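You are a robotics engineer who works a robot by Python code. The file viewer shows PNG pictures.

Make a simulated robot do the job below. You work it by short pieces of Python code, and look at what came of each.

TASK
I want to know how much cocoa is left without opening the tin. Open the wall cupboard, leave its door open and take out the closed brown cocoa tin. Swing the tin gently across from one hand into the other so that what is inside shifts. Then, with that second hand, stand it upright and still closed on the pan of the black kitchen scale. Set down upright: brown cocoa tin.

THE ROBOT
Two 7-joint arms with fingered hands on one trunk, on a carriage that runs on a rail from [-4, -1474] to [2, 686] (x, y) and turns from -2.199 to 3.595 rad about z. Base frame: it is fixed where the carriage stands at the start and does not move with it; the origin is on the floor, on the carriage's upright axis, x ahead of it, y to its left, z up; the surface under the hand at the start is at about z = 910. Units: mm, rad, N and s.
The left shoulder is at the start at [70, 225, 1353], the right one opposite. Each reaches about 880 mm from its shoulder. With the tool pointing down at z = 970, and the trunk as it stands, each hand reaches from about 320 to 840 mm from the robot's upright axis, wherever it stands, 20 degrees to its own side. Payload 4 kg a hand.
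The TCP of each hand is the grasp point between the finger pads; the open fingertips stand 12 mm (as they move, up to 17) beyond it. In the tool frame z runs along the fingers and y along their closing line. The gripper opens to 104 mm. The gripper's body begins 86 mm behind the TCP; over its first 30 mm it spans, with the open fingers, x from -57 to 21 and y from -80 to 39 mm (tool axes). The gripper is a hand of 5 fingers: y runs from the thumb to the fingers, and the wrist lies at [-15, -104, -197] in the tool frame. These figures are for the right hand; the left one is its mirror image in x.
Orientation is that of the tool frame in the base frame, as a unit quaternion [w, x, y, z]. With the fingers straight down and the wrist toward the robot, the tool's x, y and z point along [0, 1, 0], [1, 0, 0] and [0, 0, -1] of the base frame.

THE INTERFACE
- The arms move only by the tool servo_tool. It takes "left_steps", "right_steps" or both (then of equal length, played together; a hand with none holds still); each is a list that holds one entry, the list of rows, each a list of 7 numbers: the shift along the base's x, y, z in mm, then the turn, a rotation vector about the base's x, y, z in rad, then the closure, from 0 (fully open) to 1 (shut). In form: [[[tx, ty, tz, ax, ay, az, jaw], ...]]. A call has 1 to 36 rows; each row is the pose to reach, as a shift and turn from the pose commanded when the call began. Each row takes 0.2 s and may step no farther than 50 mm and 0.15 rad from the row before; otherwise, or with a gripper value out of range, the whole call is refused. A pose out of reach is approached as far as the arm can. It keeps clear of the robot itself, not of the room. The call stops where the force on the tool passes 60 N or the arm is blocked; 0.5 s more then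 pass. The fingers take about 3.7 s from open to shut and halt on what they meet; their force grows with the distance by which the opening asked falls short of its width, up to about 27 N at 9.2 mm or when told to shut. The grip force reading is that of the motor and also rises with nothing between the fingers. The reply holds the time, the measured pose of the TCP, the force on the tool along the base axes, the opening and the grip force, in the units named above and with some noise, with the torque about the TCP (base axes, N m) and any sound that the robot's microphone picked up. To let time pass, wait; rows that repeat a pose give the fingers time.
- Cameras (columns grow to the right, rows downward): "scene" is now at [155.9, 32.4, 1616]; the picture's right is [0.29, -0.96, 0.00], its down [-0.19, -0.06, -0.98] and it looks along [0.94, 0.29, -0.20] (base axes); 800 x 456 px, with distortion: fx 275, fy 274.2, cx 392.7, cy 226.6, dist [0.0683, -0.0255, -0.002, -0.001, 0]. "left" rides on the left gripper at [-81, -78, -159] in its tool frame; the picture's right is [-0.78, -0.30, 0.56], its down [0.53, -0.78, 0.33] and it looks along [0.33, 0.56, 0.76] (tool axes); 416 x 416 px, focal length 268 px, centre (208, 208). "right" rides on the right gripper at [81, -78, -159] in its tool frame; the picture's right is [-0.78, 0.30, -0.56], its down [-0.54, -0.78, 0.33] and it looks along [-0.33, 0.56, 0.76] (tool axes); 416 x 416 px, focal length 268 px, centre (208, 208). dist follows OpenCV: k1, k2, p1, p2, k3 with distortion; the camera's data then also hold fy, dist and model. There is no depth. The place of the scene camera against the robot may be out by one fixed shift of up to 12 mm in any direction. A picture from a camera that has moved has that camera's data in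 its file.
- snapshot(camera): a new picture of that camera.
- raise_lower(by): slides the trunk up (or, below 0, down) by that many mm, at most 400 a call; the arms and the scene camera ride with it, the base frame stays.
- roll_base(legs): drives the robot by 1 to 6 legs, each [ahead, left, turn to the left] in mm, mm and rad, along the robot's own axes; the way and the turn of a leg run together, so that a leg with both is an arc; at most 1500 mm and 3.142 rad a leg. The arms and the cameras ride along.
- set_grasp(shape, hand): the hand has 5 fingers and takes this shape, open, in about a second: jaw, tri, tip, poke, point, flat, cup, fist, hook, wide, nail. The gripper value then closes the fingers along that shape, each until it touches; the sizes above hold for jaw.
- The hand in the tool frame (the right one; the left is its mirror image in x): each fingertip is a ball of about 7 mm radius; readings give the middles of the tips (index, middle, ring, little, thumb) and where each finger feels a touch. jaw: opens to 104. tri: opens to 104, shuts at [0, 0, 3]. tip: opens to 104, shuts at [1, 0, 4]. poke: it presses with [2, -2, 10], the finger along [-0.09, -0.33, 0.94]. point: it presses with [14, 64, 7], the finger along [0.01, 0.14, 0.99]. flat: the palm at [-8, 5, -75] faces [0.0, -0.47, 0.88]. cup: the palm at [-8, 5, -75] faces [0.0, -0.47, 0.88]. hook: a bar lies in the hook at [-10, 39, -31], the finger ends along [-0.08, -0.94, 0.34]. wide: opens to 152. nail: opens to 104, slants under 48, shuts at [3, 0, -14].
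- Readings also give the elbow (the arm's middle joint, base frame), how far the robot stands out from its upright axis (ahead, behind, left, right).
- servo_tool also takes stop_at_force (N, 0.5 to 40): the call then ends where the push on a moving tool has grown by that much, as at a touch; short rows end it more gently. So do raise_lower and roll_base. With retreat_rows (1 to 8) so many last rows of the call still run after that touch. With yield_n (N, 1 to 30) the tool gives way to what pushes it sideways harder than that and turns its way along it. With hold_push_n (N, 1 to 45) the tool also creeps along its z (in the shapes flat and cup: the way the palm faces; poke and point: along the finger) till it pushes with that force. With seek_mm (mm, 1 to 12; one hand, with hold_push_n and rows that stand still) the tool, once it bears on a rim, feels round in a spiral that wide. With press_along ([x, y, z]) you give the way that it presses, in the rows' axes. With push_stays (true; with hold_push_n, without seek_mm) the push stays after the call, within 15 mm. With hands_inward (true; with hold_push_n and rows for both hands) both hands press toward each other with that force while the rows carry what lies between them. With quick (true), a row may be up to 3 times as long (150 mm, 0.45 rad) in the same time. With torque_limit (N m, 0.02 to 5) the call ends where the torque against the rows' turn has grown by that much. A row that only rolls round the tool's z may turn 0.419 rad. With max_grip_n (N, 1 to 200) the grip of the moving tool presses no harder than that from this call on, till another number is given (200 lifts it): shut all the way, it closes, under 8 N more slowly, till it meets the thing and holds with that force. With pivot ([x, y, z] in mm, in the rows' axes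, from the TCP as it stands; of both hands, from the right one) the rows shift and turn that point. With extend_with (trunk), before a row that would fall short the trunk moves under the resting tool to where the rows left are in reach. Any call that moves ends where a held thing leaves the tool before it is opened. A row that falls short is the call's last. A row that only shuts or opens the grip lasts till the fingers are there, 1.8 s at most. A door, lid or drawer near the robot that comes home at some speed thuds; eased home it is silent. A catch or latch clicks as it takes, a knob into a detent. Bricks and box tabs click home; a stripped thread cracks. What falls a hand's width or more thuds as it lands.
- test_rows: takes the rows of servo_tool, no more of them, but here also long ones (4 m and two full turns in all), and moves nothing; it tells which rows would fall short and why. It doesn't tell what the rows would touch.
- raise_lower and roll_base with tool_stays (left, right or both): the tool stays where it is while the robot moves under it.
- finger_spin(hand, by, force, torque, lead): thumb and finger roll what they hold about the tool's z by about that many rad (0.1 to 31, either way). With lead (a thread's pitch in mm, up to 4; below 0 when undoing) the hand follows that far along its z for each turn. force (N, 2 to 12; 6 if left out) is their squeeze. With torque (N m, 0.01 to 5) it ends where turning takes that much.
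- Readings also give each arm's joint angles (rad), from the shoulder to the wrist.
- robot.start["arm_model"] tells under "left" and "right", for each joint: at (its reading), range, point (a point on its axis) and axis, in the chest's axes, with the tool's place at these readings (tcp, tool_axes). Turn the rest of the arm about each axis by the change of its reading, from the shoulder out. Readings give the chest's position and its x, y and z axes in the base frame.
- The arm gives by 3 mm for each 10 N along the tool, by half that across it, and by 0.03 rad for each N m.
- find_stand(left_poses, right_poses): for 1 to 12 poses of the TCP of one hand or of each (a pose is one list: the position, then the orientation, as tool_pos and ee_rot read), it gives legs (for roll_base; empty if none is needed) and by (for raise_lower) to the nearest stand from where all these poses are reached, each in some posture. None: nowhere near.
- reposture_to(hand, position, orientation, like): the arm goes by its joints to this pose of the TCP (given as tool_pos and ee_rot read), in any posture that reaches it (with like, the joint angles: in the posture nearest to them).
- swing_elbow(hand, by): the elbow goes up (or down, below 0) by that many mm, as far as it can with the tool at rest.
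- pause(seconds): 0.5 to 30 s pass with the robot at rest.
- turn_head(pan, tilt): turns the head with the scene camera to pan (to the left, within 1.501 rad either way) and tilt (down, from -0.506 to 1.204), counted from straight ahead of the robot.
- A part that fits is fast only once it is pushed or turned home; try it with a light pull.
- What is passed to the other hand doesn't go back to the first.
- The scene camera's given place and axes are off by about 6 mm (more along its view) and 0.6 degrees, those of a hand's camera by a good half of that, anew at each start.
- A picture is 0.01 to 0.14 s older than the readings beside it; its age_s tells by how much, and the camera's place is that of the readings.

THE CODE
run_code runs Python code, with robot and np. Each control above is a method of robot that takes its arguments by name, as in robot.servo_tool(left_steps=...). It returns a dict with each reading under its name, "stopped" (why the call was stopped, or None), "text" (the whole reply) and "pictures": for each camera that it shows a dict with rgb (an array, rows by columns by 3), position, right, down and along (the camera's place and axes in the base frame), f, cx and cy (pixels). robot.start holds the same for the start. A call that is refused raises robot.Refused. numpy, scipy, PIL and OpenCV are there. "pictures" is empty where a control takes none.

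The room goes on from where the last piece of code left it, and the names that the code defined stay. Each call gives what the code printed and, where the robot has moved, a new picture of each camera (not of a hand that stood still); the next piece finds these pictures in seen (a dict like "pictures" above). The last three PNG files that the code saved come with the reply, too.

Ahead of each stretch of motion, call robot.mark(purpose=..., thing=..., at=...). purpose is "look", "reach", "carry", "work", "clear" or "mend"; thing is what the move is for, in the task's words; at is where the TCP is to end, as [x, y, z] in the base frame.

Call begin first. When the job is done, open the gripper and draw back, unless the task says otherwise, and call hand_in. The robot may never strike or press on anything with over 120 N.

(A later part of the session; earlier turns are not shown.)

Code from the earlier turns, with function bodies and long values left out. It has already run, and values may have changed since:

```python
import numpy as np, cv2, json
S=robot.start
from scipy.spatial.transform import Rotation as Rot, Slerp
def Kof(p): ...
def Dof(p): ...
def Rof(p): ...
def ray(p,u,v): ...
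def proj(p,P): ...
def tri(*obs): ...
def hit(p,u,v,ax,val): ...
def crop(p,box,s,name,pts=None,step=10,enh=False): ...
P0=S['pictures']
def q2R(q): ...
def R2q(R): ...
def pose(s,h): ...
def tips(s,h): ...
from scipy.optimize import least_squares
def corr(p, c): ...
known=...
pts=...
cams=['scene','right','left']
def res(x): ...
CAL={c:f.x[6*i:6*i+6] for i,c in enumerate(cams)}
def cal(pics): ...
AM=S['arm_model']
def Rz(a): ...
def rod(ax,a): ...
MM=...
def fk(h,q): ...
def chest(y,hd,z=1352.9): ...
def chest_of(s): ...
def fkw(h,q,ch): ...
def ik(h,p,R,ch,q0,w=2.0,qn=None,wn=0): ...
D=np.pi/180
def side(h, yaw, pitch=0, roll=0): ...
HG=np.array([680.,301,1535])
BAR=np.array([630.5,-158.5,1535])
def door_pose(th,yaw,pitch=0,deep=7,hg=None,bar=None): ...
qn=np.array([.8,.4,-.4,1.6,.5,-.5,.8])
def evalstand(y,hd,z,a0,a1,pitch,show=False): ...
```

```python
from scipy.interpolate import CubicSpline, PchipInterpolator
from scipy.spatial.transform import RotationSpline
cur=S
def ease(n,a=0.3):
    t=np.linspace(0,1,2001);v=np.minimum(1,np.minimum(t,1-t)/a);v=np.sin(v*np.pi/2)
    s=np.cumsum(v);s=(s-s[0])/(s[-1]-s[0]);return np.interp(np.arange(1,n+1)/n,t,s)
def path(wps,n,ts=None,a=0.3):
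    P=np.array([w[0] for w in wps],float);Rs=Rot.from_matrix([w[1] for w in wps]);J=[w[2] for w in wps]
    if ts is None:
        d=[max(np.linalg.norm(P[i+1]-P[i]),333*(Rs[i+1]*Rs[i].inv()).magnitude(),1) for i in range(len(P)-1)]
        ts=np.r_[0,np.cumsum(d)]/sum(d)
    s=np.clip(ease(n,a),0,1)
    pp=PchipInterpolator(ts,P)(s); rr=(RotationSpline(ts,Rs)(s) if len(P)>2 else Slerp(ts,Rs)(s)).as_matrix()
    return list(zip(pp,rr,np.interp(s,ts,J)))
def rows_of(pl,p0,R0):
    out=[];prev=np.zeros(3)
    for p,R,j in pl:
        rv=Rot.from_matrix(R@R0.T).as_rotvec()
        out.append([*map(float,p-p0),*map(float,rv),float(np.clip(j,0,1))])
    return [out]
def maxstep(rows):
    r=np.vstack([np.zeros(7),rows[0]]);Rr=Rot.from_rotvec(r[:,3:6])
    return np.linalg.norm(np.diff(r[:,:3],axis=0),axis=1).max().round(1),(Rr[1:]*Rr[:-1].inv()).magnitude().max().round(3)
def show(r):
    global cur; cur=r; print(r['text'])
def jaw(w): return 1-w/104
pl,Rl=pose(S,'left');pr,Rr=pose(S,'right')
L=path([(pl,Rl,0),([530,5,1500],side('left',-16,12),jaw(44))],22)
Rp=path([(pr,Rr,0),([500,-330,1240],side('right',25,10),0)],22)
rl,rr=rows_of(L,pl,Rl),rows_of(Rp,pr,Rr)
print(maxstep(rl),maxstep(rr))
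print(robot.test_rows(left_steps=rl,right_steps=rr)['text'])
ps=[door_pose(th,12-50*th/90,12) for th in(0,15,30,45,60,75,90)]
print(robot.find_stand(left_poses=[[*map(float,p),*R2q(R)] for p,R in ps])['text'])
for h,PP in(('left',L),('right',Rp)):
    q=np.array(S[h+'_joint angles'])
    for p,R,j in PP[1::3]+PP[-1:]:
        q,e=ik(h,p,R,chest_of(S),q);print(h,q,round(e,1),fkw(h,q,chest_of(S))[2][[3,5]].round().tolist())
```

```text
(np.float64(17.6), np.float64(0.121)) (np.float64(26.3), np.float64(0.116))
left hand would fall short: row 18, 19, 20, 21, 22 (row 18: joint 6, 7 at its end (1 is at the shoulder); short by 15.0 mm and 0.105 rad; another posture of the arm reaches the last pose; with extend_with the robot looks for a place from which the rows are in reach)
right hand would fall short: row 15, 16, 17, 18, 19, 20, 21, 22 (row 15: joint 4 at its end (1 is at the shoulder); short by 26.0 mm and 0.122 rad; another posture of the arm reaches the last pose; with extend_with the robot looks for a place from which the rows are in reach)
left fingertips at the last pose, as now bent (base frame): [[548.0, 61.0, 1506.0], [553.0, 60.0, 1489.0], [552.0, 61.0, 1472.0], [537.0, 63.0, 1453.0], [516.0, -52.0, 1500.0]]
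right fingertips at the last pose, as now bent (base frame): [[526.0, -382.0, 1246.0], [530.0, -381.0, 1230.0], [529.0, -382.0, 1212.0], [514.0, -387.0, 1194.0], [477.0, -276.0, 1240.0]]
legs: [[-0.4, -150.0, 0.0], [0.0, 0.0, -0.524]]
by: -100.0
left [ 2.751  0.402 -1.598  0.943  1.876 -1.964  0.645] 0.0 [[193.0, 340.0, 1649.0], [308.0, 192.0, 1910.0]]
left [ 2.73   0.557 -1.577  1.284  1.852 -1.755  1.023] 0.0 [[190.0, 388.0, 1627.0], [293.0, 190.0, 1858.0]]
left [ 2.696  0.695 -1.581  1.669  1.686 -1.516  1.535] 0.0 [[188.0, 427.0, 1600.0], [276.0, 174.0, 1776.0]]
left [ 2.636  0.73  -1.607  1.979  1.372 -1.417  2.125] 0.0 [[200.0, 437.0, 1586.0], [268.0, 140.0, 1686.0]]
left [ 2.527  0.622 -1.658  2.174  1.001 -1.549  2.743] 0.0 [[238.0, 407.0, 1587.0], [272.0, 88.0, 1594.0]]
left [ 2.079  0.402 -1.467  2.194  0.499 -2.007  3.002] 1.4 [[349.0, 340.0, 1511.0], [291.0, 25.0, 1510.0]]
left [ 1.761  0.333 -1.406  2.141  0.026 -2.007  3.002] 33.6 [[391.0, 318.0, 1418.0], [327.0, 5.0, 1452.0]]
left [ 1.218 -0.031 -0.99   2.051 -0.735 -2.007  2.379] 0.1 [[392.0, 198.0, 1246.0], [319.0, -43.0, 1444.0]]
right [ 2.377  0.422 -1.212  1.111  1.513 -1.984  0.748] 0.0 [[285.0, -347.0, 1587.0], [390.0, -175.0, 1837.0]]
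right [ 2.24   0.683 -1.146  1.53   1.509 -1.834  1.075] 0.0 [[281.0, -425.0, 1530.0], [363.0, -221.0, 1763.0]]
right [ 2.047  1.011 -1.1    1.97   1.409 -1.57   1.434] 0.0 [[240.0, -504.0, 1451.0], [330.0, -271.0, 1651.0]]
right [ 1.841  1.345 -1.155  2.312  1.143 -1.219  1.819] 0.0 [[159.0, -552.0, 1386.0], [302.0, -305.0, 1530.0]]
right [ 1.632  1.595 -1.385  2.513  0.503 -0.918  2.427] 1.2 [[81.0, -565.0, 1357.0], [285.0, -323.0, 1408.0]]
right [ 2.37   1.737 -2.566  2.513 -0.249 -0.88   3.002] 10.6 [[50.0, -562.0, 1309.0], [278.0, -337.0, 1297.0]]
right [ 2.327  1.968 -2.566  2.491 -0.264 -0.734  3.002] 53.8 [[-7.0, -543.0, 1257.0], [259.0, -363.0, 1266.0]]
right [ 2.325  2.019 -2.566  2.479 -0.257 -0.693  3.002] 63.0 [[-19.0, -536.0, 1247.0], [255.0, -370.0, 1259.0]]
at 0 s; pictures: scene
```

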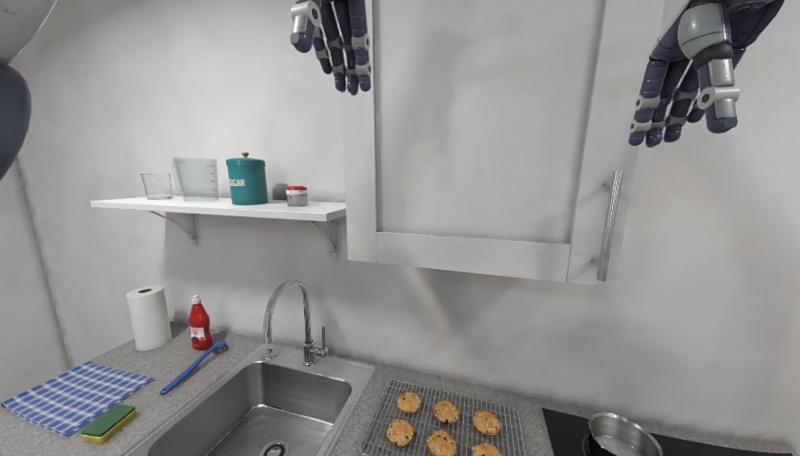

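```python
def handpts(h):
    b=np.array([[x,y,z] for x in(-58,24) for y in(-68,74) for z in(-86,12)]+[[100,-90,-159],[-15,-104,-197]],float)
    if h=='left': b[:,0]*=-1
    return b
ch=chest(-460,25*D)
pg,Rg=door_pose(0,12,12)
pre=pg-110*Rg[:,2]
qL,e=ik('left',pre,Rg,ch,np.array([1.1,-.05,-.7,1.8,-.6,-1.55,2.3]));print(pre,qL,e)
pR=ch[0]+ch[1]@np.array([520,-340,-130.]);RR=side('right',45,10)
qR,e=ik('right',pR,RR,ch,np.array([0,.3,0.2,2.1,.5,-.5,1.2]));print(pR,qR,e)
for h,q1 in(('right',qR),('left',qL)):
    q0=np.array(S[h+'_joint angles'])
    for s in np.linspace(0,1,9):
        p,R,P=fkw(h,q0+(q1-q0)*s,ch);H=p+handpts(h)@R.T
        print(h,p.round(),H.min(0).round(),H.max(0).round(),P[3].round())
```

```text
[ 531.952 -179.447 1513.585] [ 1.112 -0.089 -0.774  1.872 -0.816 -1.72   2.317] 0.007206664998955738
[ 614.97  -548.383 1222.9  ] [-0.087 -0.173  0.411  2.301  0.306 -0.475  1.297] 0.0212519809430062
right [ 515. -385. 1654.] [ 391. -466. 1642.] [ 607. -332. 1851.] [ 394. -637. 1598.]
right [ 537. -276. 1572.] [ 408. -372. 1550.] [ 632. -213. 1761.] [ 448. -590. 1527.]
right [ 528. -192. 1506.] [ 414. -335. 1467.] [ 631. -123. 1675.] [ 479. -554. 1437.]
right [ 515. -143. 1467.] [ 427. -331. 1408.] [ 628.  -76. 1628.] [ 482. -531. 1336.]
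right [ 524. -137. 1448.] [ 453. -354. 1374.] [ 641.  -82. 1581.] [ 457. -521. 1234.]
right [ 565. -179. 1423.] [ 491. -398. 1348.] [ 672. -144. 1519.] [ 403. -526. 1143.]
right [ 617. -268. 1370.] [ 510. -459. 1294.] [ 699. -248. 1437.] [ 326. -542. 1071.]
right [ 643. -399. 1293.] [ 475. -533. 1216.] [ 722. -351. 1354.] [ 230. -565. 1027.]
right [ 615. -548. 1223.] [ 406. -664. 1151.] [ 683. -485. 1294.] [ 127. -593. 1016.]
left [ 302. -125. 1722.] [ 201. -253. 1710.] [ 379.  -41. 1919.] [  37.  -82. 1654.]
left [ 391. -111. 1665.] [ 297. -263. 1646.] [ 464.  -19. 1854.] [ 100.  -74. 1628.]
left [ 468. -111. 1611.] [ 366. -278. 1581.] [ 536.  -17. 1778.] [ 156.  -68. 1589.]
left [ 532. -128. 1565.] [ 407. -303. 1524.] [ 595.  -34. 1701.] [ 204.  -66. 1539.]
left [ 580. -158. 1532.] [ 425. -332. 1471.] [ 634.  -64. 1646.] [ 242.  -68. 1480.]
left [ 605. -191. 1513.] [ 424. -355. 1436.] [ 647.  -97. 1622.] [ 268.  -77. 1415.]
left [ 605. -214. 1509.] [ 411. -360. 1426.] [ 631. -120. 1607.] [ 281.  -91. 1348.]
left [ 580. -211. 1513.] [ 391. -341. 1438.] [ 600. -124. 1598.] [ 280. -110. 1280.]
left [ 532. -179. 1514.] [ 368. -321. 1439.] [ 569. -102. 1578.] [ 267. -136. 1216.]
at 0 s; pictures: none, as the robot has not moved
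```

```python
def boxdist(H,lo,hi): return np.linalg.norm(np.maximum(0,np.maximum(np.array(lo)-H,H-np.array(hi))),axis=1).min()
def jpath(h,q0,q1,ch,v=False):
    p0=fkw(h,q0,ch)[0];p1,R1,_=fkw(h,q1,ch);u=(p1-p0)/np.linalg.norm(p1-p0);dev=0;cl=1e9
    for s in np.linspace(0,1,13):
        p,R,P=fkw(h,q0+(q1-q0)*s,ch);H=p+np.vstack([handpts(h),[0,0,10]])@R.T
        dev=max(dev,np.linalg.norm(np.cross(p-p0,u)))
        cl=min(cl,boxdist(H,[669,-193,1420],[1010,304,2200]),boxdist(H,[623,-166,1446],[669,-151,1614]))
        if v: print(p.round(),P[3].round(),P[5].round())
    return round(dev),round(cl)
q0R=np.array(S['right_joint angles']);q0L=np.array(S['left_joint angles'])
for pos in([540,-330,-150],[520,-420,-150],[560,-380,-60]):
  for yaw in(25,45):
    for j2 in(.3,.6):
        p=ch[0]+ch[1]@np.array(pos,float)
        q,e=ik('right',p,side('right',25+yaw,0),ch,np.array([.3,j2,0,2.1,.8,-.8,1.2]),w=.1,qn=np.array([0,j2,0,0,0,0,0]),wn=np.array([0,5,0,0,0,0,0]))
        print(pos,yaw,q,round(e,1),jpath('right',q0R,q,ch))
for pos,yaw in(([460,-140,1510],5),([430,-120,1510],0),([450,-180,1510],5),([470,-100,1500],5)):
    q,e=ik('left',pos,side('left',yaw,12),ch,np.array([1.,.1,-.6,2.1,-.3,-1.55,2.2]));print(pos,yaw,q,round(e,1),jpath('left',q0L,q,ch))
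```

```text
[540, -330, -150] 25 [-0.158  0.299  0.194  2.283 -0.091 -0.628  1.966] 0.0 (266, 0)
[540, -330, -150] 25 [-0.199  0.599  0.05   2.283 -0.368 -0.702  2.473] 0.0 (237, 45)
[540, -330, -150] 45 [-0.104  0.3    0.422  2.15   0.955 -0.655  1.095] 0.0 (239, 23)
[540, -330, -150] 45 [-0.225  0.6    0.28   2.149  0.725 -0.398  1.543] 0.0 (230, 0)
[520, -420, -150] 25 [-0.19   0.3    0.505  2.2    0.474 -0.561  1.525] 0.0 (268, 0)
[520, -420, -150] 25 [-0.347  0.598  0.38   2.2    0.018 -0.471  2.221] 0.0 (268, 27)
[520, -420, -150] 45 [-0.05   0.3    0.694  2.006  1.29  -0.853  0.797] 0.0 (217, 28)
[520, -420, -150] 45 [-0.284  0.6    0.538  2.006  1.407 -0.475  0.935] 0.0 (230, 21)
[560, -380, -60] 25 [ 0.131  0.3    0.391  2.28   0.281 -0.918  1.625] 0.0 (231, 0)
[560, -380, -60] 25 [ 0.017  0.599  0.271  2.28   0.141 -0.846  2.05 ] 0.0 (219, 37)
[560, -380, -60] 45 [ 0.225  0.3    0.594  2.106  0.956 -1.04   1.11 ] 0.0 (195, 31)
[560, -380, -60] 45 [ 0.033  0.6    0.456  2.106  0.973 -0.738  1.377] 0.0 (200, 20)
[460, -140, 1510] 5 [ 1.035  0.096 -0.673  2.221 -0.613 -1.75   2.206] 0.0 (92, 7)
[430, -120, 1510] 0 [ 0.987  0.179 -0.557  2.356 -0.446 -1.724  2.159] 0.0 (120, 17)
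[450, -180, 1510] 5 [ 1.066  0.016 -0.763  2.23  -0.702 -1.846  2.189] 0.0 (82, 8)
[470, -100, 1500] 5 [ 0.979  0.177 -0.595  2.203 -0.541 -1.637  2.235] 0.0 (110, 24)
at 0 s; pictures: none, as the robot has not moved
```

```python
def tocur(pl,chn,chc):
    M=chc[1]@chn[1].T
    return [(chc[0]+M@(np.array(p)-chn[0]),M@R,j) for p,R,j in pl]
def test(h,pl,s=None):
    s=s or cur
    t=robot.test_rows(**{h+'_steps':rows_of(pl,*pose(s,h))})['text']
    return ' | '.join(l for l in t.split('\n') if 'fingertips' not in l)
c0=chest_of(S)
plN,RlN,_=fkw('left',q0L,ch)
arc=[(*door_pose(th,12-50*th/90,12),1) for th in range(0,91,10)]
for nm,mid in(('a',[]),('b',[([450,-140,1690],Slerp([0,1],Rot.from_matrix([RlN,Rg]))(.65).as_matrix(),0)]),('c',[([400,-120,1450],Slerp([0,1],Rot.from_matrix([RlN,Rg]))(.5).as_matrix(),0)]),
   ('d',[([430,-200,1560],side('left',-30,-20),0)]),('e',[([430,-240,1540],side('left',-50,0),0)])):
    PP=path([(plN,RlN,0)]+mid+[(pre,Rg,.6)],24)+arc
    print(nm,test('left',tocur(PP,ch,c0)))
for pos,yaw in(([560,-330,1240],25),([580,-400,1240],25),([560,-380,1290],45),([600,-300,1300],35)):
    print(pos,test('right',path([(pr,Rr,0),(pos,side('right',yaw,0),0)],24)))
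```

```text
a every row is in reach
b every row is in reach
c left hand would fall short: row 22 (row 22: joint 6, 7 at its end (1 is at the shoulder); short by 13.0 mm and 0.052 rad; another posture of the arm reaches the last pose; with extend_with the robot looks for a place from which the rows are in reach)
d every row is in reach
e every row is in reach
[560, -330, 1240] right hand would fall short: row 20 (row 20: joint 7 at its end (1 is at the shoulder); short by 17.0 mm and 0.07 rad; another posture of the arm reaches the last pose; with extend_with the robot looks for a place from which the rows are in reach)
[580, -400, 1240] right hand would fall short: row 19, 20, 21, 22, 23, 24 (row 19: joint 7 at its end (1 is at the shoulder); short by 3.0 mm and 0.017 rad; another posture of the arm reaches the last pose; with extend_with the robot looks for a place from which the rows are in reach)
[560, -380, 1290] right hand would fall short: row 23, 24 (row 23: joint 3, 7 at its end (1 is at the shoulder); short by 8.0 mm and 0.035 rad; another posture of the arm reaches the last pose; with extend_with the robot looks for a place from which the rows are in reach)
[600, -300, 1300] every row is in reach
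at 0 s; pictures: scene
```

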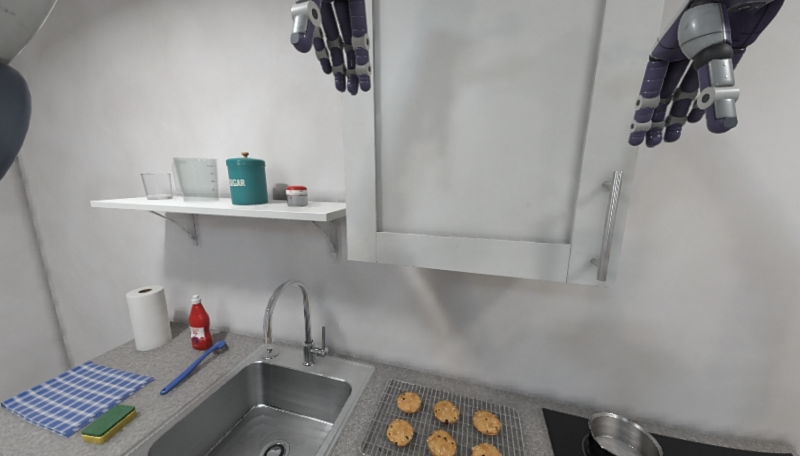

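```python
robot.mark(purpose="reach",thing="wall cupboard door handle",at=[float(x) for x in pg])
r=robot.roll_base(legs=[[0,-457,0],[0,0,25*D]]);show(r)
```

```text
t: 4.5
left_tool_pos: [297.1, -114.5, 1724.0]
left_ee_rot: [0.001, 0.534, 0.845, -0.001]
left_force: [1.1, 0.6, 0.3]
left_wrist_torque: [-0.01, -0.03, 0.04]
left_gripper_width: 103.7
left_finger_force: 0.0
left_shape: jaw
left_fingertips: [[-6.4, 57.3, 3.1], [10.9, 58.8, 4.3], [27.2, 60.2, -0.1], [43.1, 56.7, -18.8], [0.0, -58.7, 2.5]]
left_joint angles: [2.754, 0.361, -1.607, 0.859, 1.869, -2.011, 0.557]
left_elbow: [32.7, -75.7, 1653.5]
right_tool_pos: [512.3, -373.9, 1654.2]
right_ee_rot: [-0.001, 0.535, 0.845, 0.001]
right_force: [0.3, 0.4, 0.0]
right_wrist_torque: [-0.01, 0.0, 0.03]
right_gripper_width: 103.6
right_finger_force: 0.0
right_shape: jaw
right_fingertips: [[5.5, 57.7, 3.4], [-11.2, 59.3, 4.1], [-27.7, 59.0, -0.3], [-43.3, 56.7, -18.8], [-0.6, -58.8, 1.8]]
right_joint angles: [2.407, 0.36, -1.229, 1.005, 1.504, -2.011, 0.663]
right_elbow: [393.9, -628.8, 1599.8]
trunk travel left (down, up): [-848.0, 92.0]
robot x, y, heading: [-0.7, -455.3, 0.445]
stands out: [702.0, 650.0, 1281.0, 1173.0]
chest position: [-1.2, -453.5, 1352.4]
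chest axes: [[0.9028, 0.43, 0.0002], [-0.43, 0.9028, -0.0006], [-0.0004, 0.0005, 1.0]]
head pan, tilt: [0.297, 0.199]
at 5 s; pictures: scene, right, left
```

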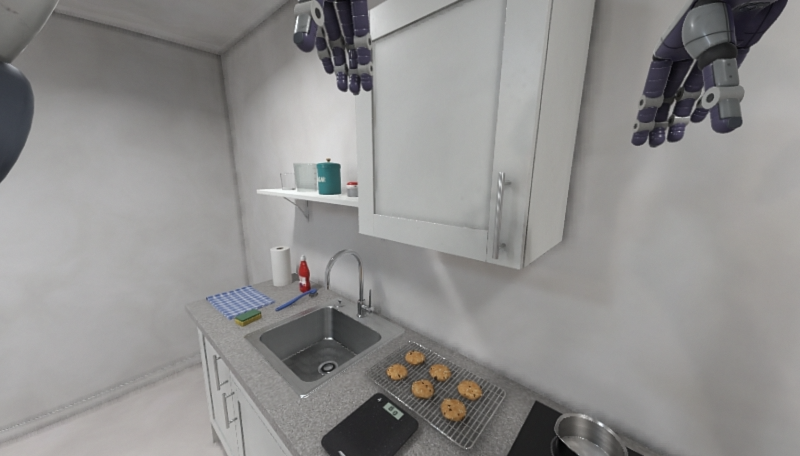

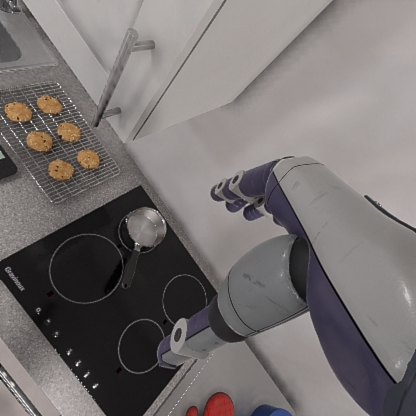

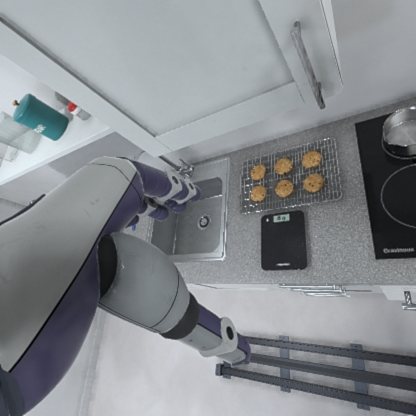

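```python
P1=dict(seen);C1=cal(P1);S1=cur
key=[[630.5,-158.5,1614],[630.5,-158.5,1446],[669,-158.5,1594],[669,-158.5,1466],[669,-193,1422],[687,-193,1422],[669,-123,1492]]
crop(C1['scene'],(470,160,570,280),8,'a.png',pts=proj(C1['scene'],key))
crop(C1['right'],(75,15,175,150),7,'b.png',pts=proj(C1['right'],key))
crop(C1['left'],(270,10,360,120),8,'c.png',pts=proj(C1['left'],key))
```

```text
at 5 s; pictures: a.png, b.png, c.png
```

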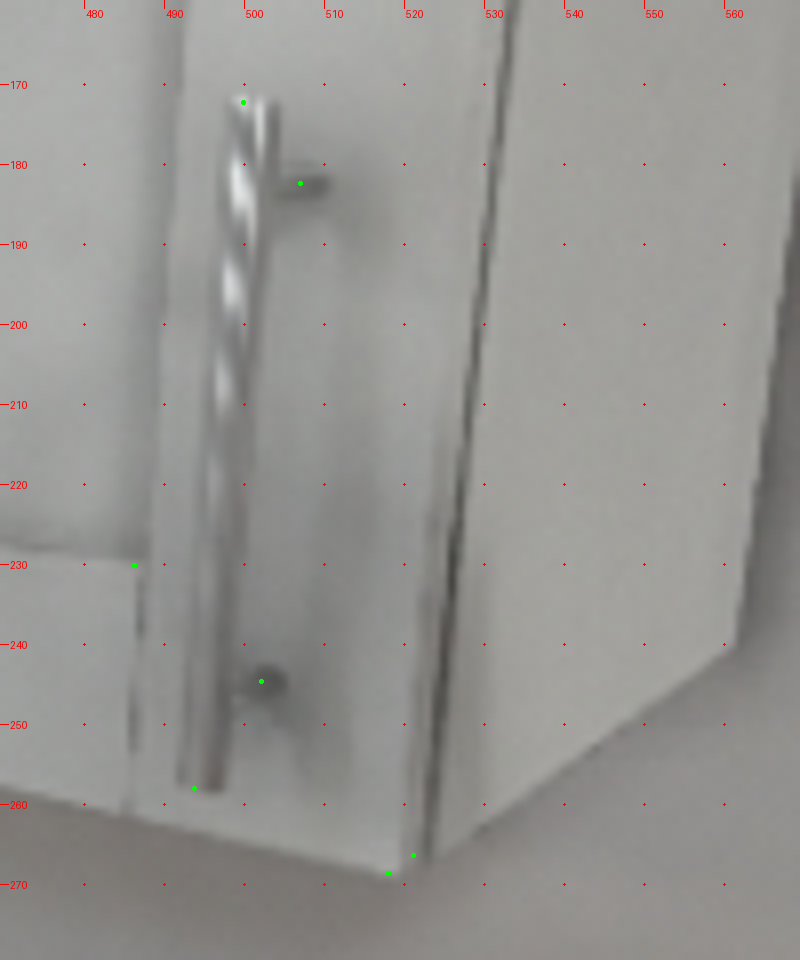

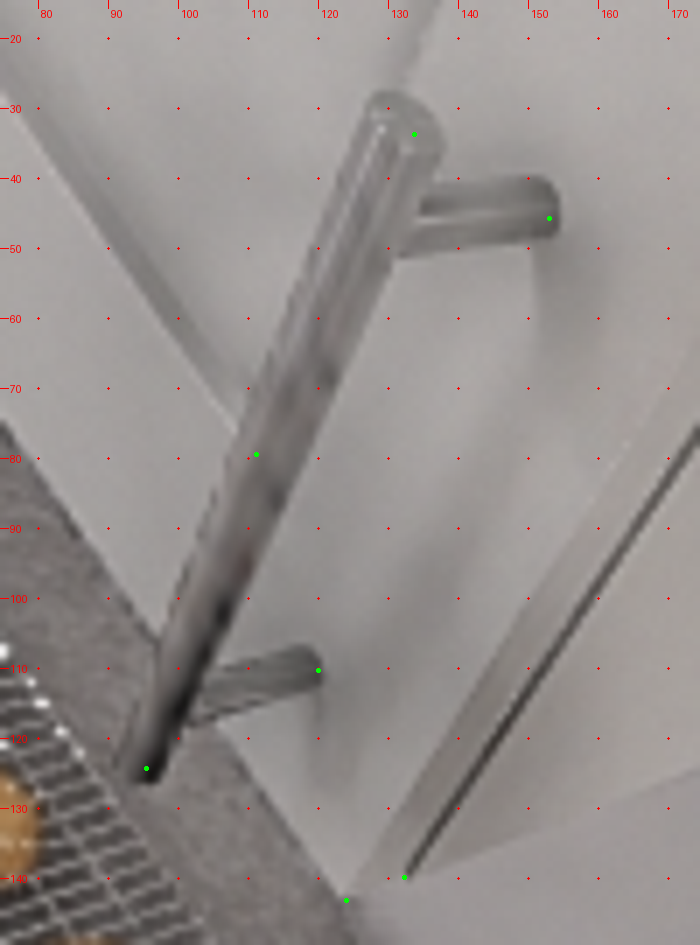

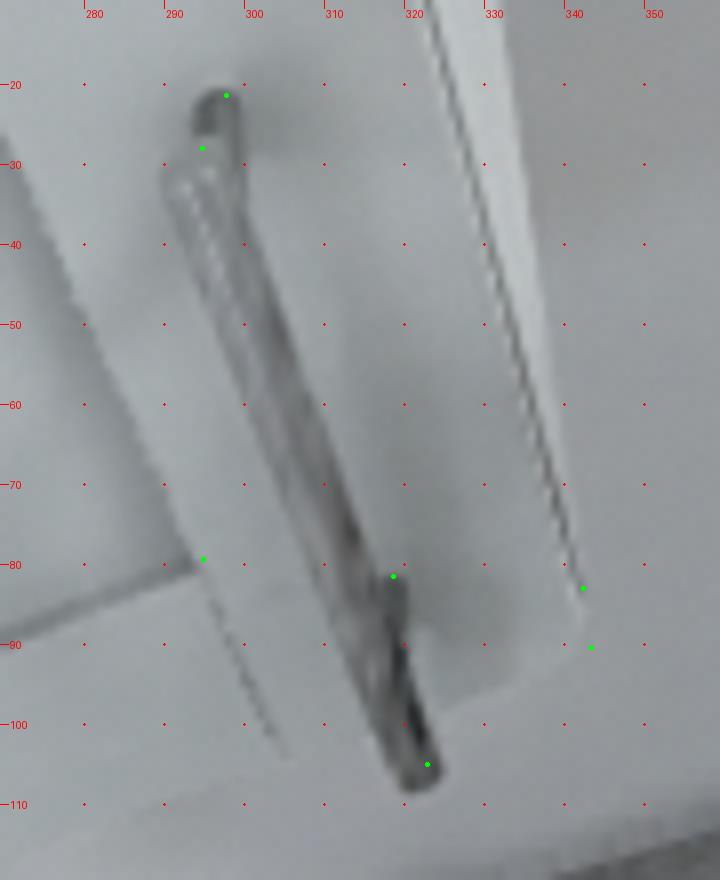

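```python
OBS={n:[(c,P0[c],u,v) for c,u,v in pts[n]] for n in pts}
def add(n,P,**k):
    for c,(u,v) in k.items(): OBS.setdefault(n,[]).append((c,P[c],u,v))
add('bar top',P1,scene=(501.2,171.8),right=(132.3,33),left=(294,29.8))
add('bar bot',P1,scene=(494.5,258),right=(94.5,123.7),left=(321.8,106.3))
add('post top',P1,scene=(508.6,182.2),right=(151.8,44),left=(296.5,23))
add('post bot',P1,scene=(503.3,245),right=(118.5,109.5),left=(318,83))
add('BR',P1,scene=(519.5,268.8),right=(123.5,143),left=(342.7,91.3))
add('icR',P1,scene=(487.5,229.7),left=(294,80.8))
add('jR',P1,scene=(485.5,261.3),left=(305.5,104.5))
add('icL',P1,scene=(375.5,213),left=(154.5,136))
add('hob',P1,scene=(535.5,400),right=(139.5,185),left=(354.5,123.5))
def BA():
    global CAL
    nm=list(OBS)
    X0=np.concatenate([CAL[c] for c in cams]+[tri(*[(corr(p,CAL[c]),u,v) for c,p,u,v in OBS[n]])[0] for n in nm])
    def res(x):
        cc={c:x[6*i:6*i+6] for i,c in enumerate(cams)}
        r=list(x[:6]/[8,8,12,.01,.01,.01])+list(x[6:12]/[2.5,2.5,4,.006,.006,.006])+list(x[12:18]/[2.5,2.5,4,.006,.006,.006])
        for c,P,uv,s in known: r+=list((proj(corr(P0[c],cc[c]),P)[0]-uv)/s)
        for i,n in enumerate(nm):
            for c,p,u,v in OBS[n]: r+=list((proj(corr(p,cc[c]),x[18+3*i:21+3*i])[0]-(u,v))/0.7)
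        return np.array(r)
    f=least_squares(res,X0,x_scale='jac',loss='soft_l1')
    CAL={c:f.x[6*i:6*i+6] for i,c in enumerate(cams)};print(f.cost,f.x[:18].reshape(3,6))
    return {n:f.x[18+3*i:21+3*i] for i,n in enumerate(nm)}
W=BA()
for n,v in W.items():print(n,v)
C1=cal(P1);C0=cal(P0)
print('cupboard back',tri((C1['scene'],561.3,240.5),(C1['right'],232.5,102)))
```

```text
21.328867016217533 [[ -2.259   2.486 -25.248  -0.002  -0.008   0.003]
 [  0.493   0.115   5.441  -0.008   0.002  -0.001]
 [  4.063   0.131   1.42    0.     -0.002   0.001]]
bar top [ 629.912 -159.293 1613.073]
bar bot [ 630.465 -159.298 1445.526]
post top [ 668.619 -158.994 1593.555]
post bot [ 668.26  -158.755 1464.482]
icR [ 668.118 -123.774 1491.482]
BR [ 669.282 -194.096 1420.371]
jR [ 668.613 -125.648 1420.791]
icL [ 671.724  232.798 1490.513]
jL [ 672.725  235.421 1418.962]
BL [ 673.094  305.901 1419.158]
hob [ 956.282 -182.666  910.189]
ck1 [842.644 201.085 919.953]
ck2 [841.899  90.064 919.717]
ck3 [841.734 -21.88  920.392]
cupboard back (array([1013.233, -195.382, 1413.456]), [2.0, 2.0])
at 5 s; pictures: none, as the robot has not moved
```

```python
HG=np.array([680.,303,1542]);BAR=np.array([630.2,-159.2,1542])
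pg,Rg=door_pose(0,12,12,deep=6)
pl,Rl=pose(cur,'left');pr,Rr=pose(cur,'right')
L=path([(pl,Rl,0),(pg-85*Rg[:,2]+[0,0,15],Rg,jaw(48)),(pg,Rg,jaw(36))],26,ts=[0,.8,1])
Rp=path([(pr,Rr,0),([660,-470,1400],side('right',55,5),0)],26)
rl,rr=rows_of(L,pl,Rl),rows_of(Rp,pr,Rr)
print(maxstep(rl),maxstep(rr))
print(robot.test_rows(left_steps=rl,right_steps=rr)['text'])
for (p,R,j),(p2,R2,j2) in zip(L,Rp):
    H=p+handpts('left')@R.T;H2=p2+handpts('right')@R2.T
    print(p.round(),Rot.from_matrix(R@Rg.T).magnitude().round(3),round(j,2),H.max(0).round(),np.linalg.norm(H[:,None]-H2[None],axis=2).min().round())
```

```text
(np.float64(22.3), np.float64(0.164)) (np.float64(15.2), np.float64(0.093))
every row is in reach
left fingertips at the last pose, as now bent (base frame): [[627.0, -102.0, 1548.0], [631.0, -100.0, 1531.0], [630.0, -99.0, 1514.0], [616.0, -106.0, 1495.0], [651.0, -217.0, 1542.0]]
right fingertips at the last pose, as now bent (base frame): [[710.0, -502.0, 1406.0], [712.0, -500.0, 1389.0], [711.0, -502.0, 1372.0], [699.0, -516.0, 1355.0], [614.0, -435.0, 1400.0]]
Traceback (most recent call last):
  File "code16", line 12, in <module>
    print(p.round(),Rot.from_matrix(R@Rg.T).magnitude().round(3),round(j,2),H.max(0).round(),np.linalg.norm(H[:,None]-H2[None],axis=2).min().round())
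                    ^^^^^^^^^^^^^^^^^^^^^^^^^^^^^^^^^^^^^^^^^
AttributeError: 'float' object has no attribute 'round'
at 5 s; pictures: scene
```

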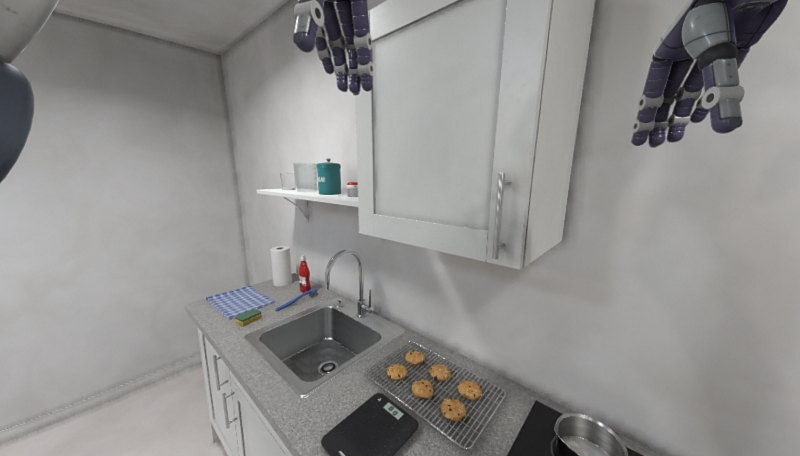

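```python
def path(wps,n,ts=None,a=0.3):
    P=np.array([w[0] for w in wps],float);Rs=Rot.from_matrix([w[1] for w in wps]);J=[w[2] for w in wps]
    if ts is None:
        d=[max(np.linalg.norm(P[i+1]-P[i]),333*(Rs[i+1]*Rs[i].inv()).magnitude(),1) for i in range(len(P)-1)]
        ts=np.r_[0,np.cumsum(d)]/sum(d)
    s=np.clip(ease(n,a),0,1)
    V=(Rs*Rs[0].inv()).as_rotvec()
    pp=PchipInterpolator(ts,P)(s); rr=(Rot.from_rotvec(PchipInterpolator(ts,V)(s))*Rs[0]).as_matrix()
    return list(zip(pp,rr,np.interp(s,ts,J)))
L=path([(pl,Rl,0),(pg-70*Rg[:,2]+[0,0,18],Rg,jaw(46)),(pg,Rg,jaw(36))],30,ts=[0,.85,1])
Rp=path([(pr,Rr,0),([660,-490,1400],side('right',55,5),0)],22);Rp+=[Rp[-1]]*8
rl,rr=rows_of(L,pl,Rl),rows_of(Rp,pr,Rr)
print(maxstep(rl),maxstep(rr))
print(robot.test_rows(left_steps=rl,right_steps=rr)['text'])
for (p,R,j),(p2,R2,j2) in zip(L,Rp):
    H=p+handpts('left')@R.T;H2=p2+handpts('right')@R2.T
    print(p.round(),round(Rot.from_matrix(R@Rg.T).magnitude(),3),round(j,2),H.max(0).round(),np.linalg.norm(H[:,None]-H2[None],axis=2).min().round())
```

```text
(np.float64(17.7), np.float64(0.156)) (np.float64(18.4), np.float64(0.11))
every row is in reach
left fingertips at the last pose, as now bent (base frame): [[627.0, -102.0, 1548.0], [631.0, -100.0, 1531.0], [630.0, -99.0, 1514.0], [616.0, -106.0, 1495.0], [651.0, -217.0, 1542.0]]
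right fingertips at the last pose, as now bent (base frame): [[710.0, -522.0, 1406.0], [712.0, -520.0, 1389.0], [711.0, -522.0, 1372.0], [699.0, -536.0, 1355.0], [614.0, -455.0, 1400.0]]
[ 298. -115. 1723.] 2.09 0.0 [ 375.  -30. 1918.] 170.0
[ 300. -117. 1719.] 2.039 0.01 [ 378.  -30. 1911.] 176.0
[ 304. -121. 1712.] 1.958 0.02 [ 382.  -29. 1898.] 187.0
[ 310. -125. 1704.] 1.851 0.04 [ 386.  -29. 1879.] 201.0
[ 317. -131. 1693.] 1.722 0.06 [ 392.  -30. 1855.] 217.0
[ 326. -136. 1682.] 1.577 0.08 [ 397.  -32. 1841.] 235.0
[ 336. -141. 1669.] 1.424 0.11 [ 402.  -35. 1825.] 248.0
[ 347. -147. 1657.] 1.268 0.13 [ 408.  -39. 1807.] 249.0
[ 359. -151. 1645.] 1.115 0.16 [ 413.  -44. 1787.] 246.0
[ 371. -155. 1633.] 0.97 0.19 [ 418.  -51. 1768.] 241.0
[ 384. -159. 1622.] 0.835 0.22 [ 424.  -58. 1748.] 237.0
[ 397. -162. 1612.] 0.709 0.24 [ 430.  -65. 1730.] 236.0
[ 411. -164. 1602.] 0.592 0.27 [ 437.  -73. 1712.] 235.0
[ 425. -167. 1593.] 0.485 0.3 [ 445.  -80. 1695.] 233.0
[ 440. -168. 1585.] 0.388 0.33 [ 454.  -85. 1679.] 227.0
[ 455. -169. 1578.] 0.301 0.36 [ 471.  -87. 1665.] 225.0
[ 470. -170. 1571.] 0.225 0.38 [ 490.  -89. 1653.] 224.0
[ 485. -171. 1565.] 0.159 0.41 [ 511.  -91. 1642.] 224.0
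[ 501. -172. 1560.] 0.105 0.44 [ 531.  -93. 1633.] 224.0
[ 517. -172. 1556.] 0.061 0.47 [ 550.  -94. 1625.] 224.0
[ 533. -172. 1552.] 0.029 0.5 [ 568.  -94. 1619.] 224.0
[ 549. -172. 1549.] 0.009 0.52 [ 586.  -95. 1614.] 222.0
[ 565. -172. 1547.] 0.0 0.55 [ 602.  -95. 1612.] 220.0
[ 580. -171. 1546.] 0.0 0.58 [ 618.  -94. 1610.] 214.0
[ 596. -169. 1545.] 0.0 0.6 [ 633.  -91. 1609.] 210.0
[ 609. -165. 1544.] 0.0 0.62 [ 647.  -88. 1609.] 209.0
[ 621. -162. 1543.] 0.0 0.63 [ 658.  -85. 1608.] 209.0
[ 629. -160. 1543.] 0.0 0.64 [ 667.  -82. 1608.] 210.0
[ 634. -158. 1543.] 0.0 0.65 [ 672.  -81. 1608.] 210.0
[ 636. -158. 1543.] 0.0 0.65 [ 673.  -81. 1608.] 209.0
at 5 s; pictures: scene
```

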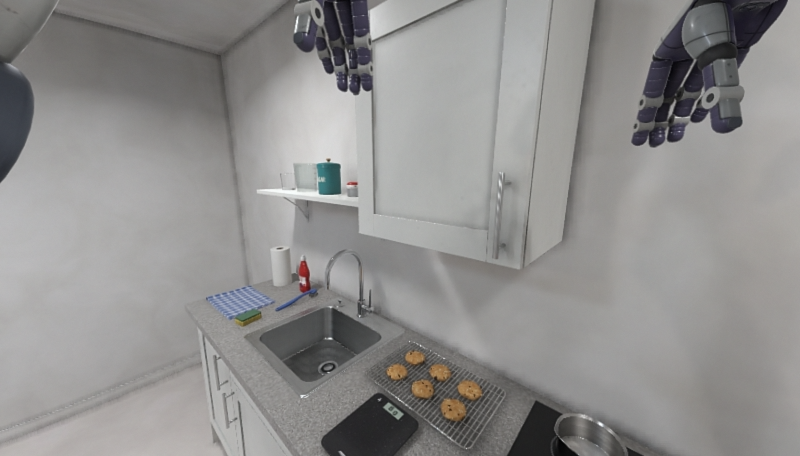

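```python
L=path([(pl,Rl,0),(pg-70*Rg[:,2]+[0,0,18],Rg,jaw(46)),(pg,Rg,jaw(36))],32,ts=[0,.85,1])
Rp=path([(pr,Rr,0),([660,-490,1400],side('right',55,5),0)],24);Rp+=[Rp[-1]]*8
rl,rr=rows_of(L,pl,Rl),rows_of(Rp,pr,Rr)
print(maxstep(rl),maxstep(rr))
F=lambda v:[float(x) for x in v]
robot.mark(purpose="reach",thing="wall cupboard door handle",at=F(pg))
show(robot.servo_tool(left_steps=rl,right_steps=rr))
```

```text
(np.float64(16.6), np.float64(0.146)) (np.float64(16.8), np.float64(0.101))
t: 11.4
left_tool_pos: [638.4, -159.7, 1541.1]
left_ee_rot: [0.772, -0.064, 0.628, 0.081]
left_force: [-0.4, 0.8, -0.1]
left_wrist_torque: [-0.03, -0.02, 0.0]
left_gripper_width: 36.9
left_finger_force: 0.0
left_shape: jaw
left_fingertips: [[-5.4, 24.9, 4.3], [10.2, 26.4, 3.9], [28.1, 25.8, 0.0], [42.5, 27.7, -12.3], [-0.5, -25.4, 2.8]]
left_joint angles: [1.59, 0.042, -1.19, 1.4, -0.276, -1.689, 2.857]
left_elbow: [273.6, -77.4, 1366.4]
right_tool_pos: [661.5, -489.7, 1400.9]
right_ee_rot: [-0.34, 0.6, 0.314, 0.653]
right_force: [-0.5, 0.7, -0.8]
right_wrist_torque: [-0.01, 0.01, -0.02]
right_gripper_width: 103.6
right_finger_force: 0.1
right_shape: jaw
right_fingertips: [[5.5, 57.7, 3.4], [-11.2, 59.3, 4.1], [-27.7, 59.0, -0.3], [-43.3, 56.7, -18.8], [-0.6, -58.8, 1.8]]
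right_joint angles: [0.862, 1.351, -0.752, 2.297, 0.009, -1.009, 3.014]
right_elbow: [371.0, -890.7, 1310.8]
left joints allow a turn about the tool's z of: [3.84, -1.047]
right joints allow a turn about the tool's z of: [1.571, -1.047]
trunk travel left (down, up): [-848.0, 92.0]
robot x, y, heading: [-0.7, -455.4, 0.445]
stands out: [726.0, 650.0, 1281.0, 1173.0]
chest position: [-1.3, -454.6, 1355.5]
chest axes: [[0.9028, 0.4301, -0.0001], [-0.4301, 0.9028, 0.0002], [0.0002, -0.0001, 1.0]]
head pan, tilt: [0.297, 0.199]
at 11 s; pictures: scene, right, left
```

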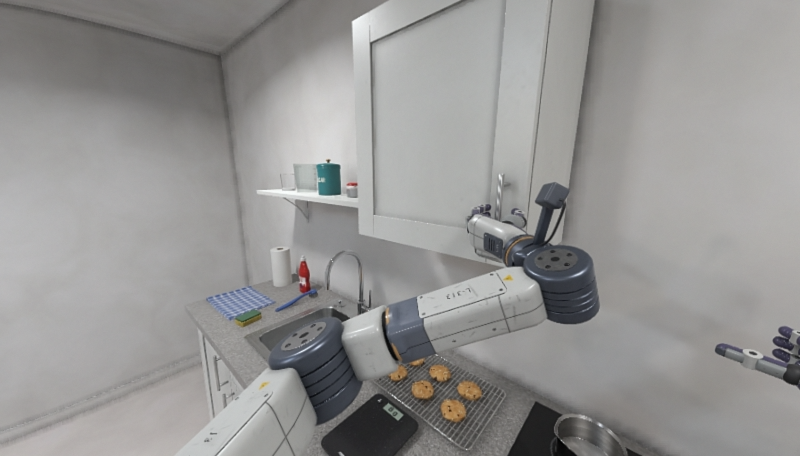

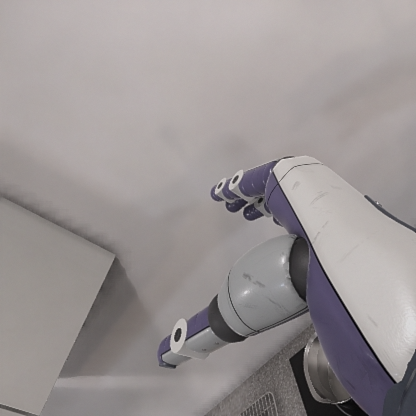

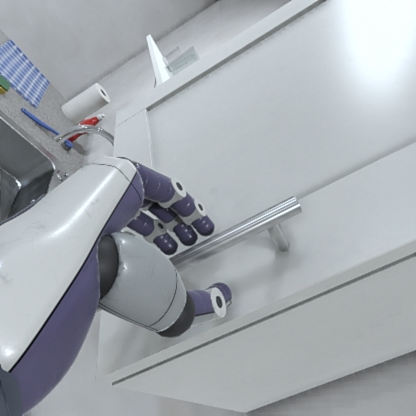

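```python
P2=dict(seen);C2=cal(P2)
key=[[630.2,-159.2,1613],[630.2,-159.2,1542],[668.5,-159.2,1593.5]]
crop(C2['left'],(150,170,320,330),5,'a.png',pts=proj(C2['left'],key))
pl,Rl=pose(cur,'left');ch=chest_of(cur)
barT=Rl.T@(BAR-pl);print('bar in tool',barT)
def arc_pose(th,hg=HG):
    R=Rz(-th*52/90*D)@Rl; return hg+Rz(-th*D)@(BAR-hg)-R@barT,R
q=np.array(cur['left_joint angles'])
for th in range(0,91,5):
    p,R=arc_pose(th);q,e=ik('left',p,R,ch,q);P=fkw('left',q,ch)[2]
    seg=np.vstack([np.linspace(P[1],P[3],8),np.linspace(P[3],P[5],8)])
    loc=(seg-HG)@Rz(-th*D)+HG
    if th%10==0:print(th,q,round(e,1),P[3].round(),round(boxdist(loc,[668,-195,1420],[688,305,2200])))
print(test('left',[(*arc_pose(th),1) for th in 90*ease(34)]))
```

```text
bar in tool [-2.49   2.175 -7.574]
0 [ 1.589  0.043 -1.192  1.398 -0.277 -1.689  2.857] 0.0 [ 274.  -79. 1369.] 221
10 [ 1.539  0.26  -1.135  1.814 -0.206 -1.78   2.786] 0.0 [ 236.  -15. 1353.] 217
20 [ 1.485  0.485 -1.028  2.136 -0.081 -1.782  2.742] 0.0 [ 182.   41. 1339.] 214
30 [ 1.403  0.768 -0.851  2.364  0.132 -1.657  2.737] 0.0 [  97.   91. 1326.] 210
40 [ 1.26   1.18  -0.633  2.458  0.413 -1.302  2.799] 0.0 [ -43.  118. 1328.] 206
50 [ 1.213  1.709 -0.704  2.384  0.542 -0.67   2.978] 0.0 [-205.   73. 1382.] 202
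60 [ 1.139  1.954 -0.808  2.166  0.618 -0.123  2.961] 0.0 [-261.   26. 1416.] 198
70 [ 0.854  2.031 -0.747  1.845  0.63   0.347  3.002] 0.0 [-254.   18. 1458.] 195
80 [ 0.359  2.047 -0.547  1.422  0.763  0.798  3.002] 0.0 [-199.   40. 1499.] 191
90 [-0.524  2.29  -0.655  0.852  1.559  1.473  3.002] 7.2 [ -39.   69. 1534.] 180
every row is in reach
at 11 s; pictures: scene, a.png
```

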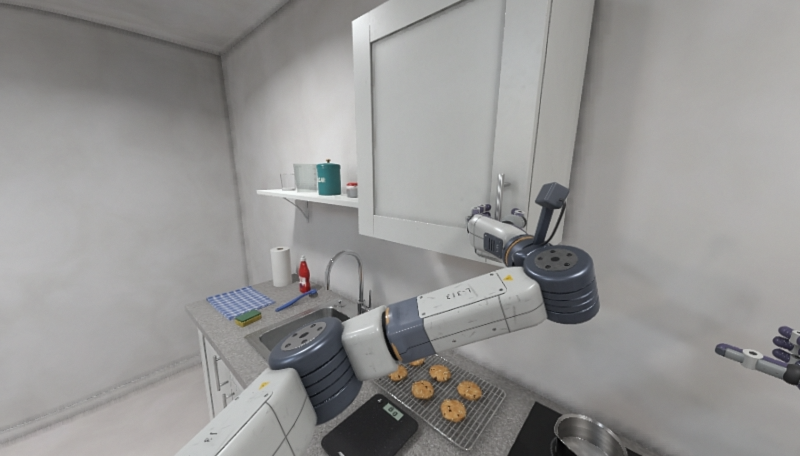

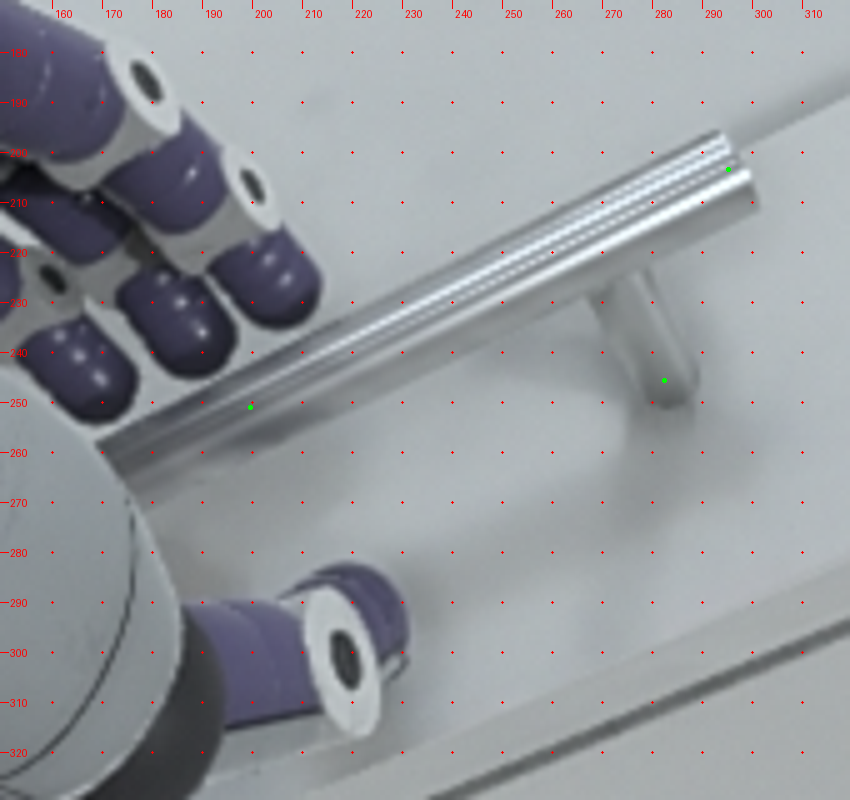

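```python
def brief(r,hs=('left','right')):
    global cur; cur=r
    for l in r['text'].split('\n'):
        o=[h for h in('left','right') if h not in hs]
        if any(l.startswith(x) for x in o+['stands out','chest axes','head pan']): continue
        print(l)
    print('stopped:',r['stopped'])
robot.mark(purpose="reach",thing="wall cupboard door handle",at=F(pg))
brief(robot.swing_elbow(hand='left',by=-110),['left'])
pl,Rl=pose(cur,'left');barT=Rl.T@(BAR-pl);print(barT)
d=Rl[:,1]*barT[1]
brief(robot.servo_tool(left_steps=[[[*F(d),0,0,0,.75],[*F(d),0,0,0,1]]],max_grip_n=22),['left'])
```

```text
t: 12.7
left_tool_pos: [638.1, -159.8, 1541.6]
left_ee_rot: [0.773, -0.066, 0.626, 0.081]
left_force: [0.5, -0.1, 0.0]
left_wrist_torque: [-0.01, 0.02, 0.02]
left_gripper_width: 36.9
left_finger_force: 0.0
left_shape: jaw
left_fingertips: [[-5.4, 24.9, 4.3], [10.2, 26.4, 3.9], [28.1, 25.8, 0.0], [42.5, 27.7, -12.3], [-0.5, -25.4, 2.8]]
left_joint angles: [1.255, -0.22, -0.668, 1.393, -0.806, -1.459, 2.47]
left_elbow: [288.4, -159.5, 1265.2]
trunk travel left (down, up): [-848.0, 92.0]
robot x, y, heading: [-0.7, -455.4, 0.445]
chest position: [-0.4, -454.5, 1352.5]
stopped: None
[-1.972  2.228 -7.354]
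t: 15.0
left_tool_pos: [638.3, -154.8, 1542.4]
left_ee_rot: [0.773, -0.067, 0.625, 0.081]
left_force: [2.0, 1.0, -0.2]
left_wrist_torque: [-0.01, -0.01, -0.02]
left_gripper_width: 0.2
left_finger_force: 21.9
left_shape: jaw
left_fingertips: [[-7.5, 5.2, 5.5], [10.8, -0.5, 0.6], [28.3, 0.0, 0.6], [42.7, 7.7, -11.9], [-1.4, -6.7, 0.8]]
left_touch: [[-7.7, 4.6, -5.9], [8.4, 0.5, -3.1], -, [41.9, 5.4, -15.4], [-1.0, -5.7, -7.2]]
left_joint angles: [1.264, -0.199, -0.691, 1.398, -0.784, -1.471, 2.487]
left_elbow: [288.7, -153.0, 1264.2]
left joints allow a turn about the tool's z of: [5.76, -0.524]
trunk travel left (down, up): [-848.0, 92.0]
robot x, y, heading: [-0.7, -455.4, 0.445]
chest position: [0.5, -454.3, 1352.5]
stopped: None
at 15 s; pictures: scene, left
```

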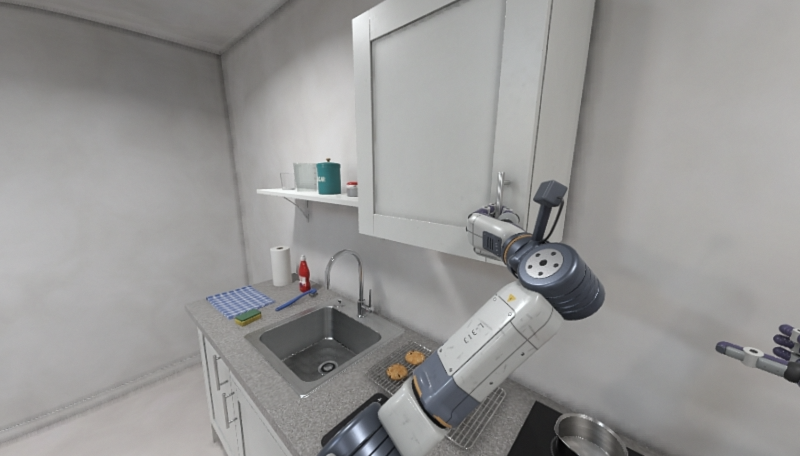

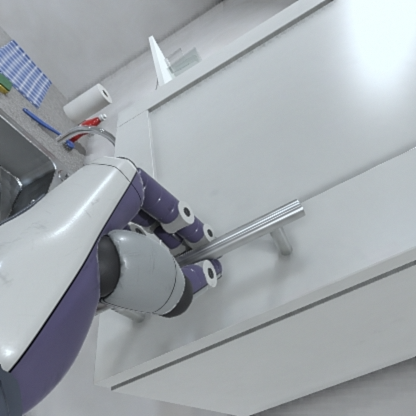

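```python
pl,Rl=pose(cur,'left');barT=Rl.T@(BAR-pl);print(barT)
Rl0=Rl.copy()
def arc_pose(th,hg=HG):
    R=Rz(-th*52/90*D)@Rl0; return hg+Rz(-th*D)@(BAR-hg)-R@barT,R
L=[(*arc_pose(th),1) for th in 48*ease(24,.35)]
rl=rows_of(L,pl,Rl);print(maxstep(rl),L[-1][0],R2q(L[-1][1]))
robot.mark(purpose="work",thing="wall cupboard door",at=F(arc_pose(88)[0]))
brief(robot.servo_tool(left_steps=rl,yield_n=10),['left'])
```

```text
[-1.452 -2.608 -8.731]
(np.float64(21.6), np.float64(0.027)) [ 312.413   30.862 1542.4  ] [0.7701910682668711, 0.08477592911074973, 0.623090525636042, -0.1066628195199528]
t: 20.1
left_tool_pos: [307.7, 26.3, 1541.4]
left_ee_rot: [0.77, 0.083, 0.624, -0.106]
left_force: [-2.9, -1.4, 0.6]
left_wrist_torque: [-0.11, -0.02, 0.02]
left_gripper_width: 0.2
left_finger_force: 22.0
left_shape: jaw
left_fingertips: [[-7.8, 4.3, 3.4], [10.5, -0.6, -0.7], [28.3, 0.0, 0.6], [43.2, 6.8, -11.9], [-0.7, -6.0, 0.9]]
left_touch: [[-8.2, 4.5, -11.1], -, -, -, [-1.8, -5.7, -9.1]]
left_joint angles: [0.915, 0.314, 0.374, 2.416, 0.539, -1.655, 1.714]
left_elbow: [162.5, -5.5, 1174.0]
left joints allow a turn about the tool's z of: [1.222, -1.222]
trunk travel left (down, up): [-848.0, 92.0]
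robot x, y, heading: [-0.7, -455.4, 0.445]
chest position: [-3.6, -454.6, 1353.0]
stopped: None
at 20 s; pictures: scene, left
```

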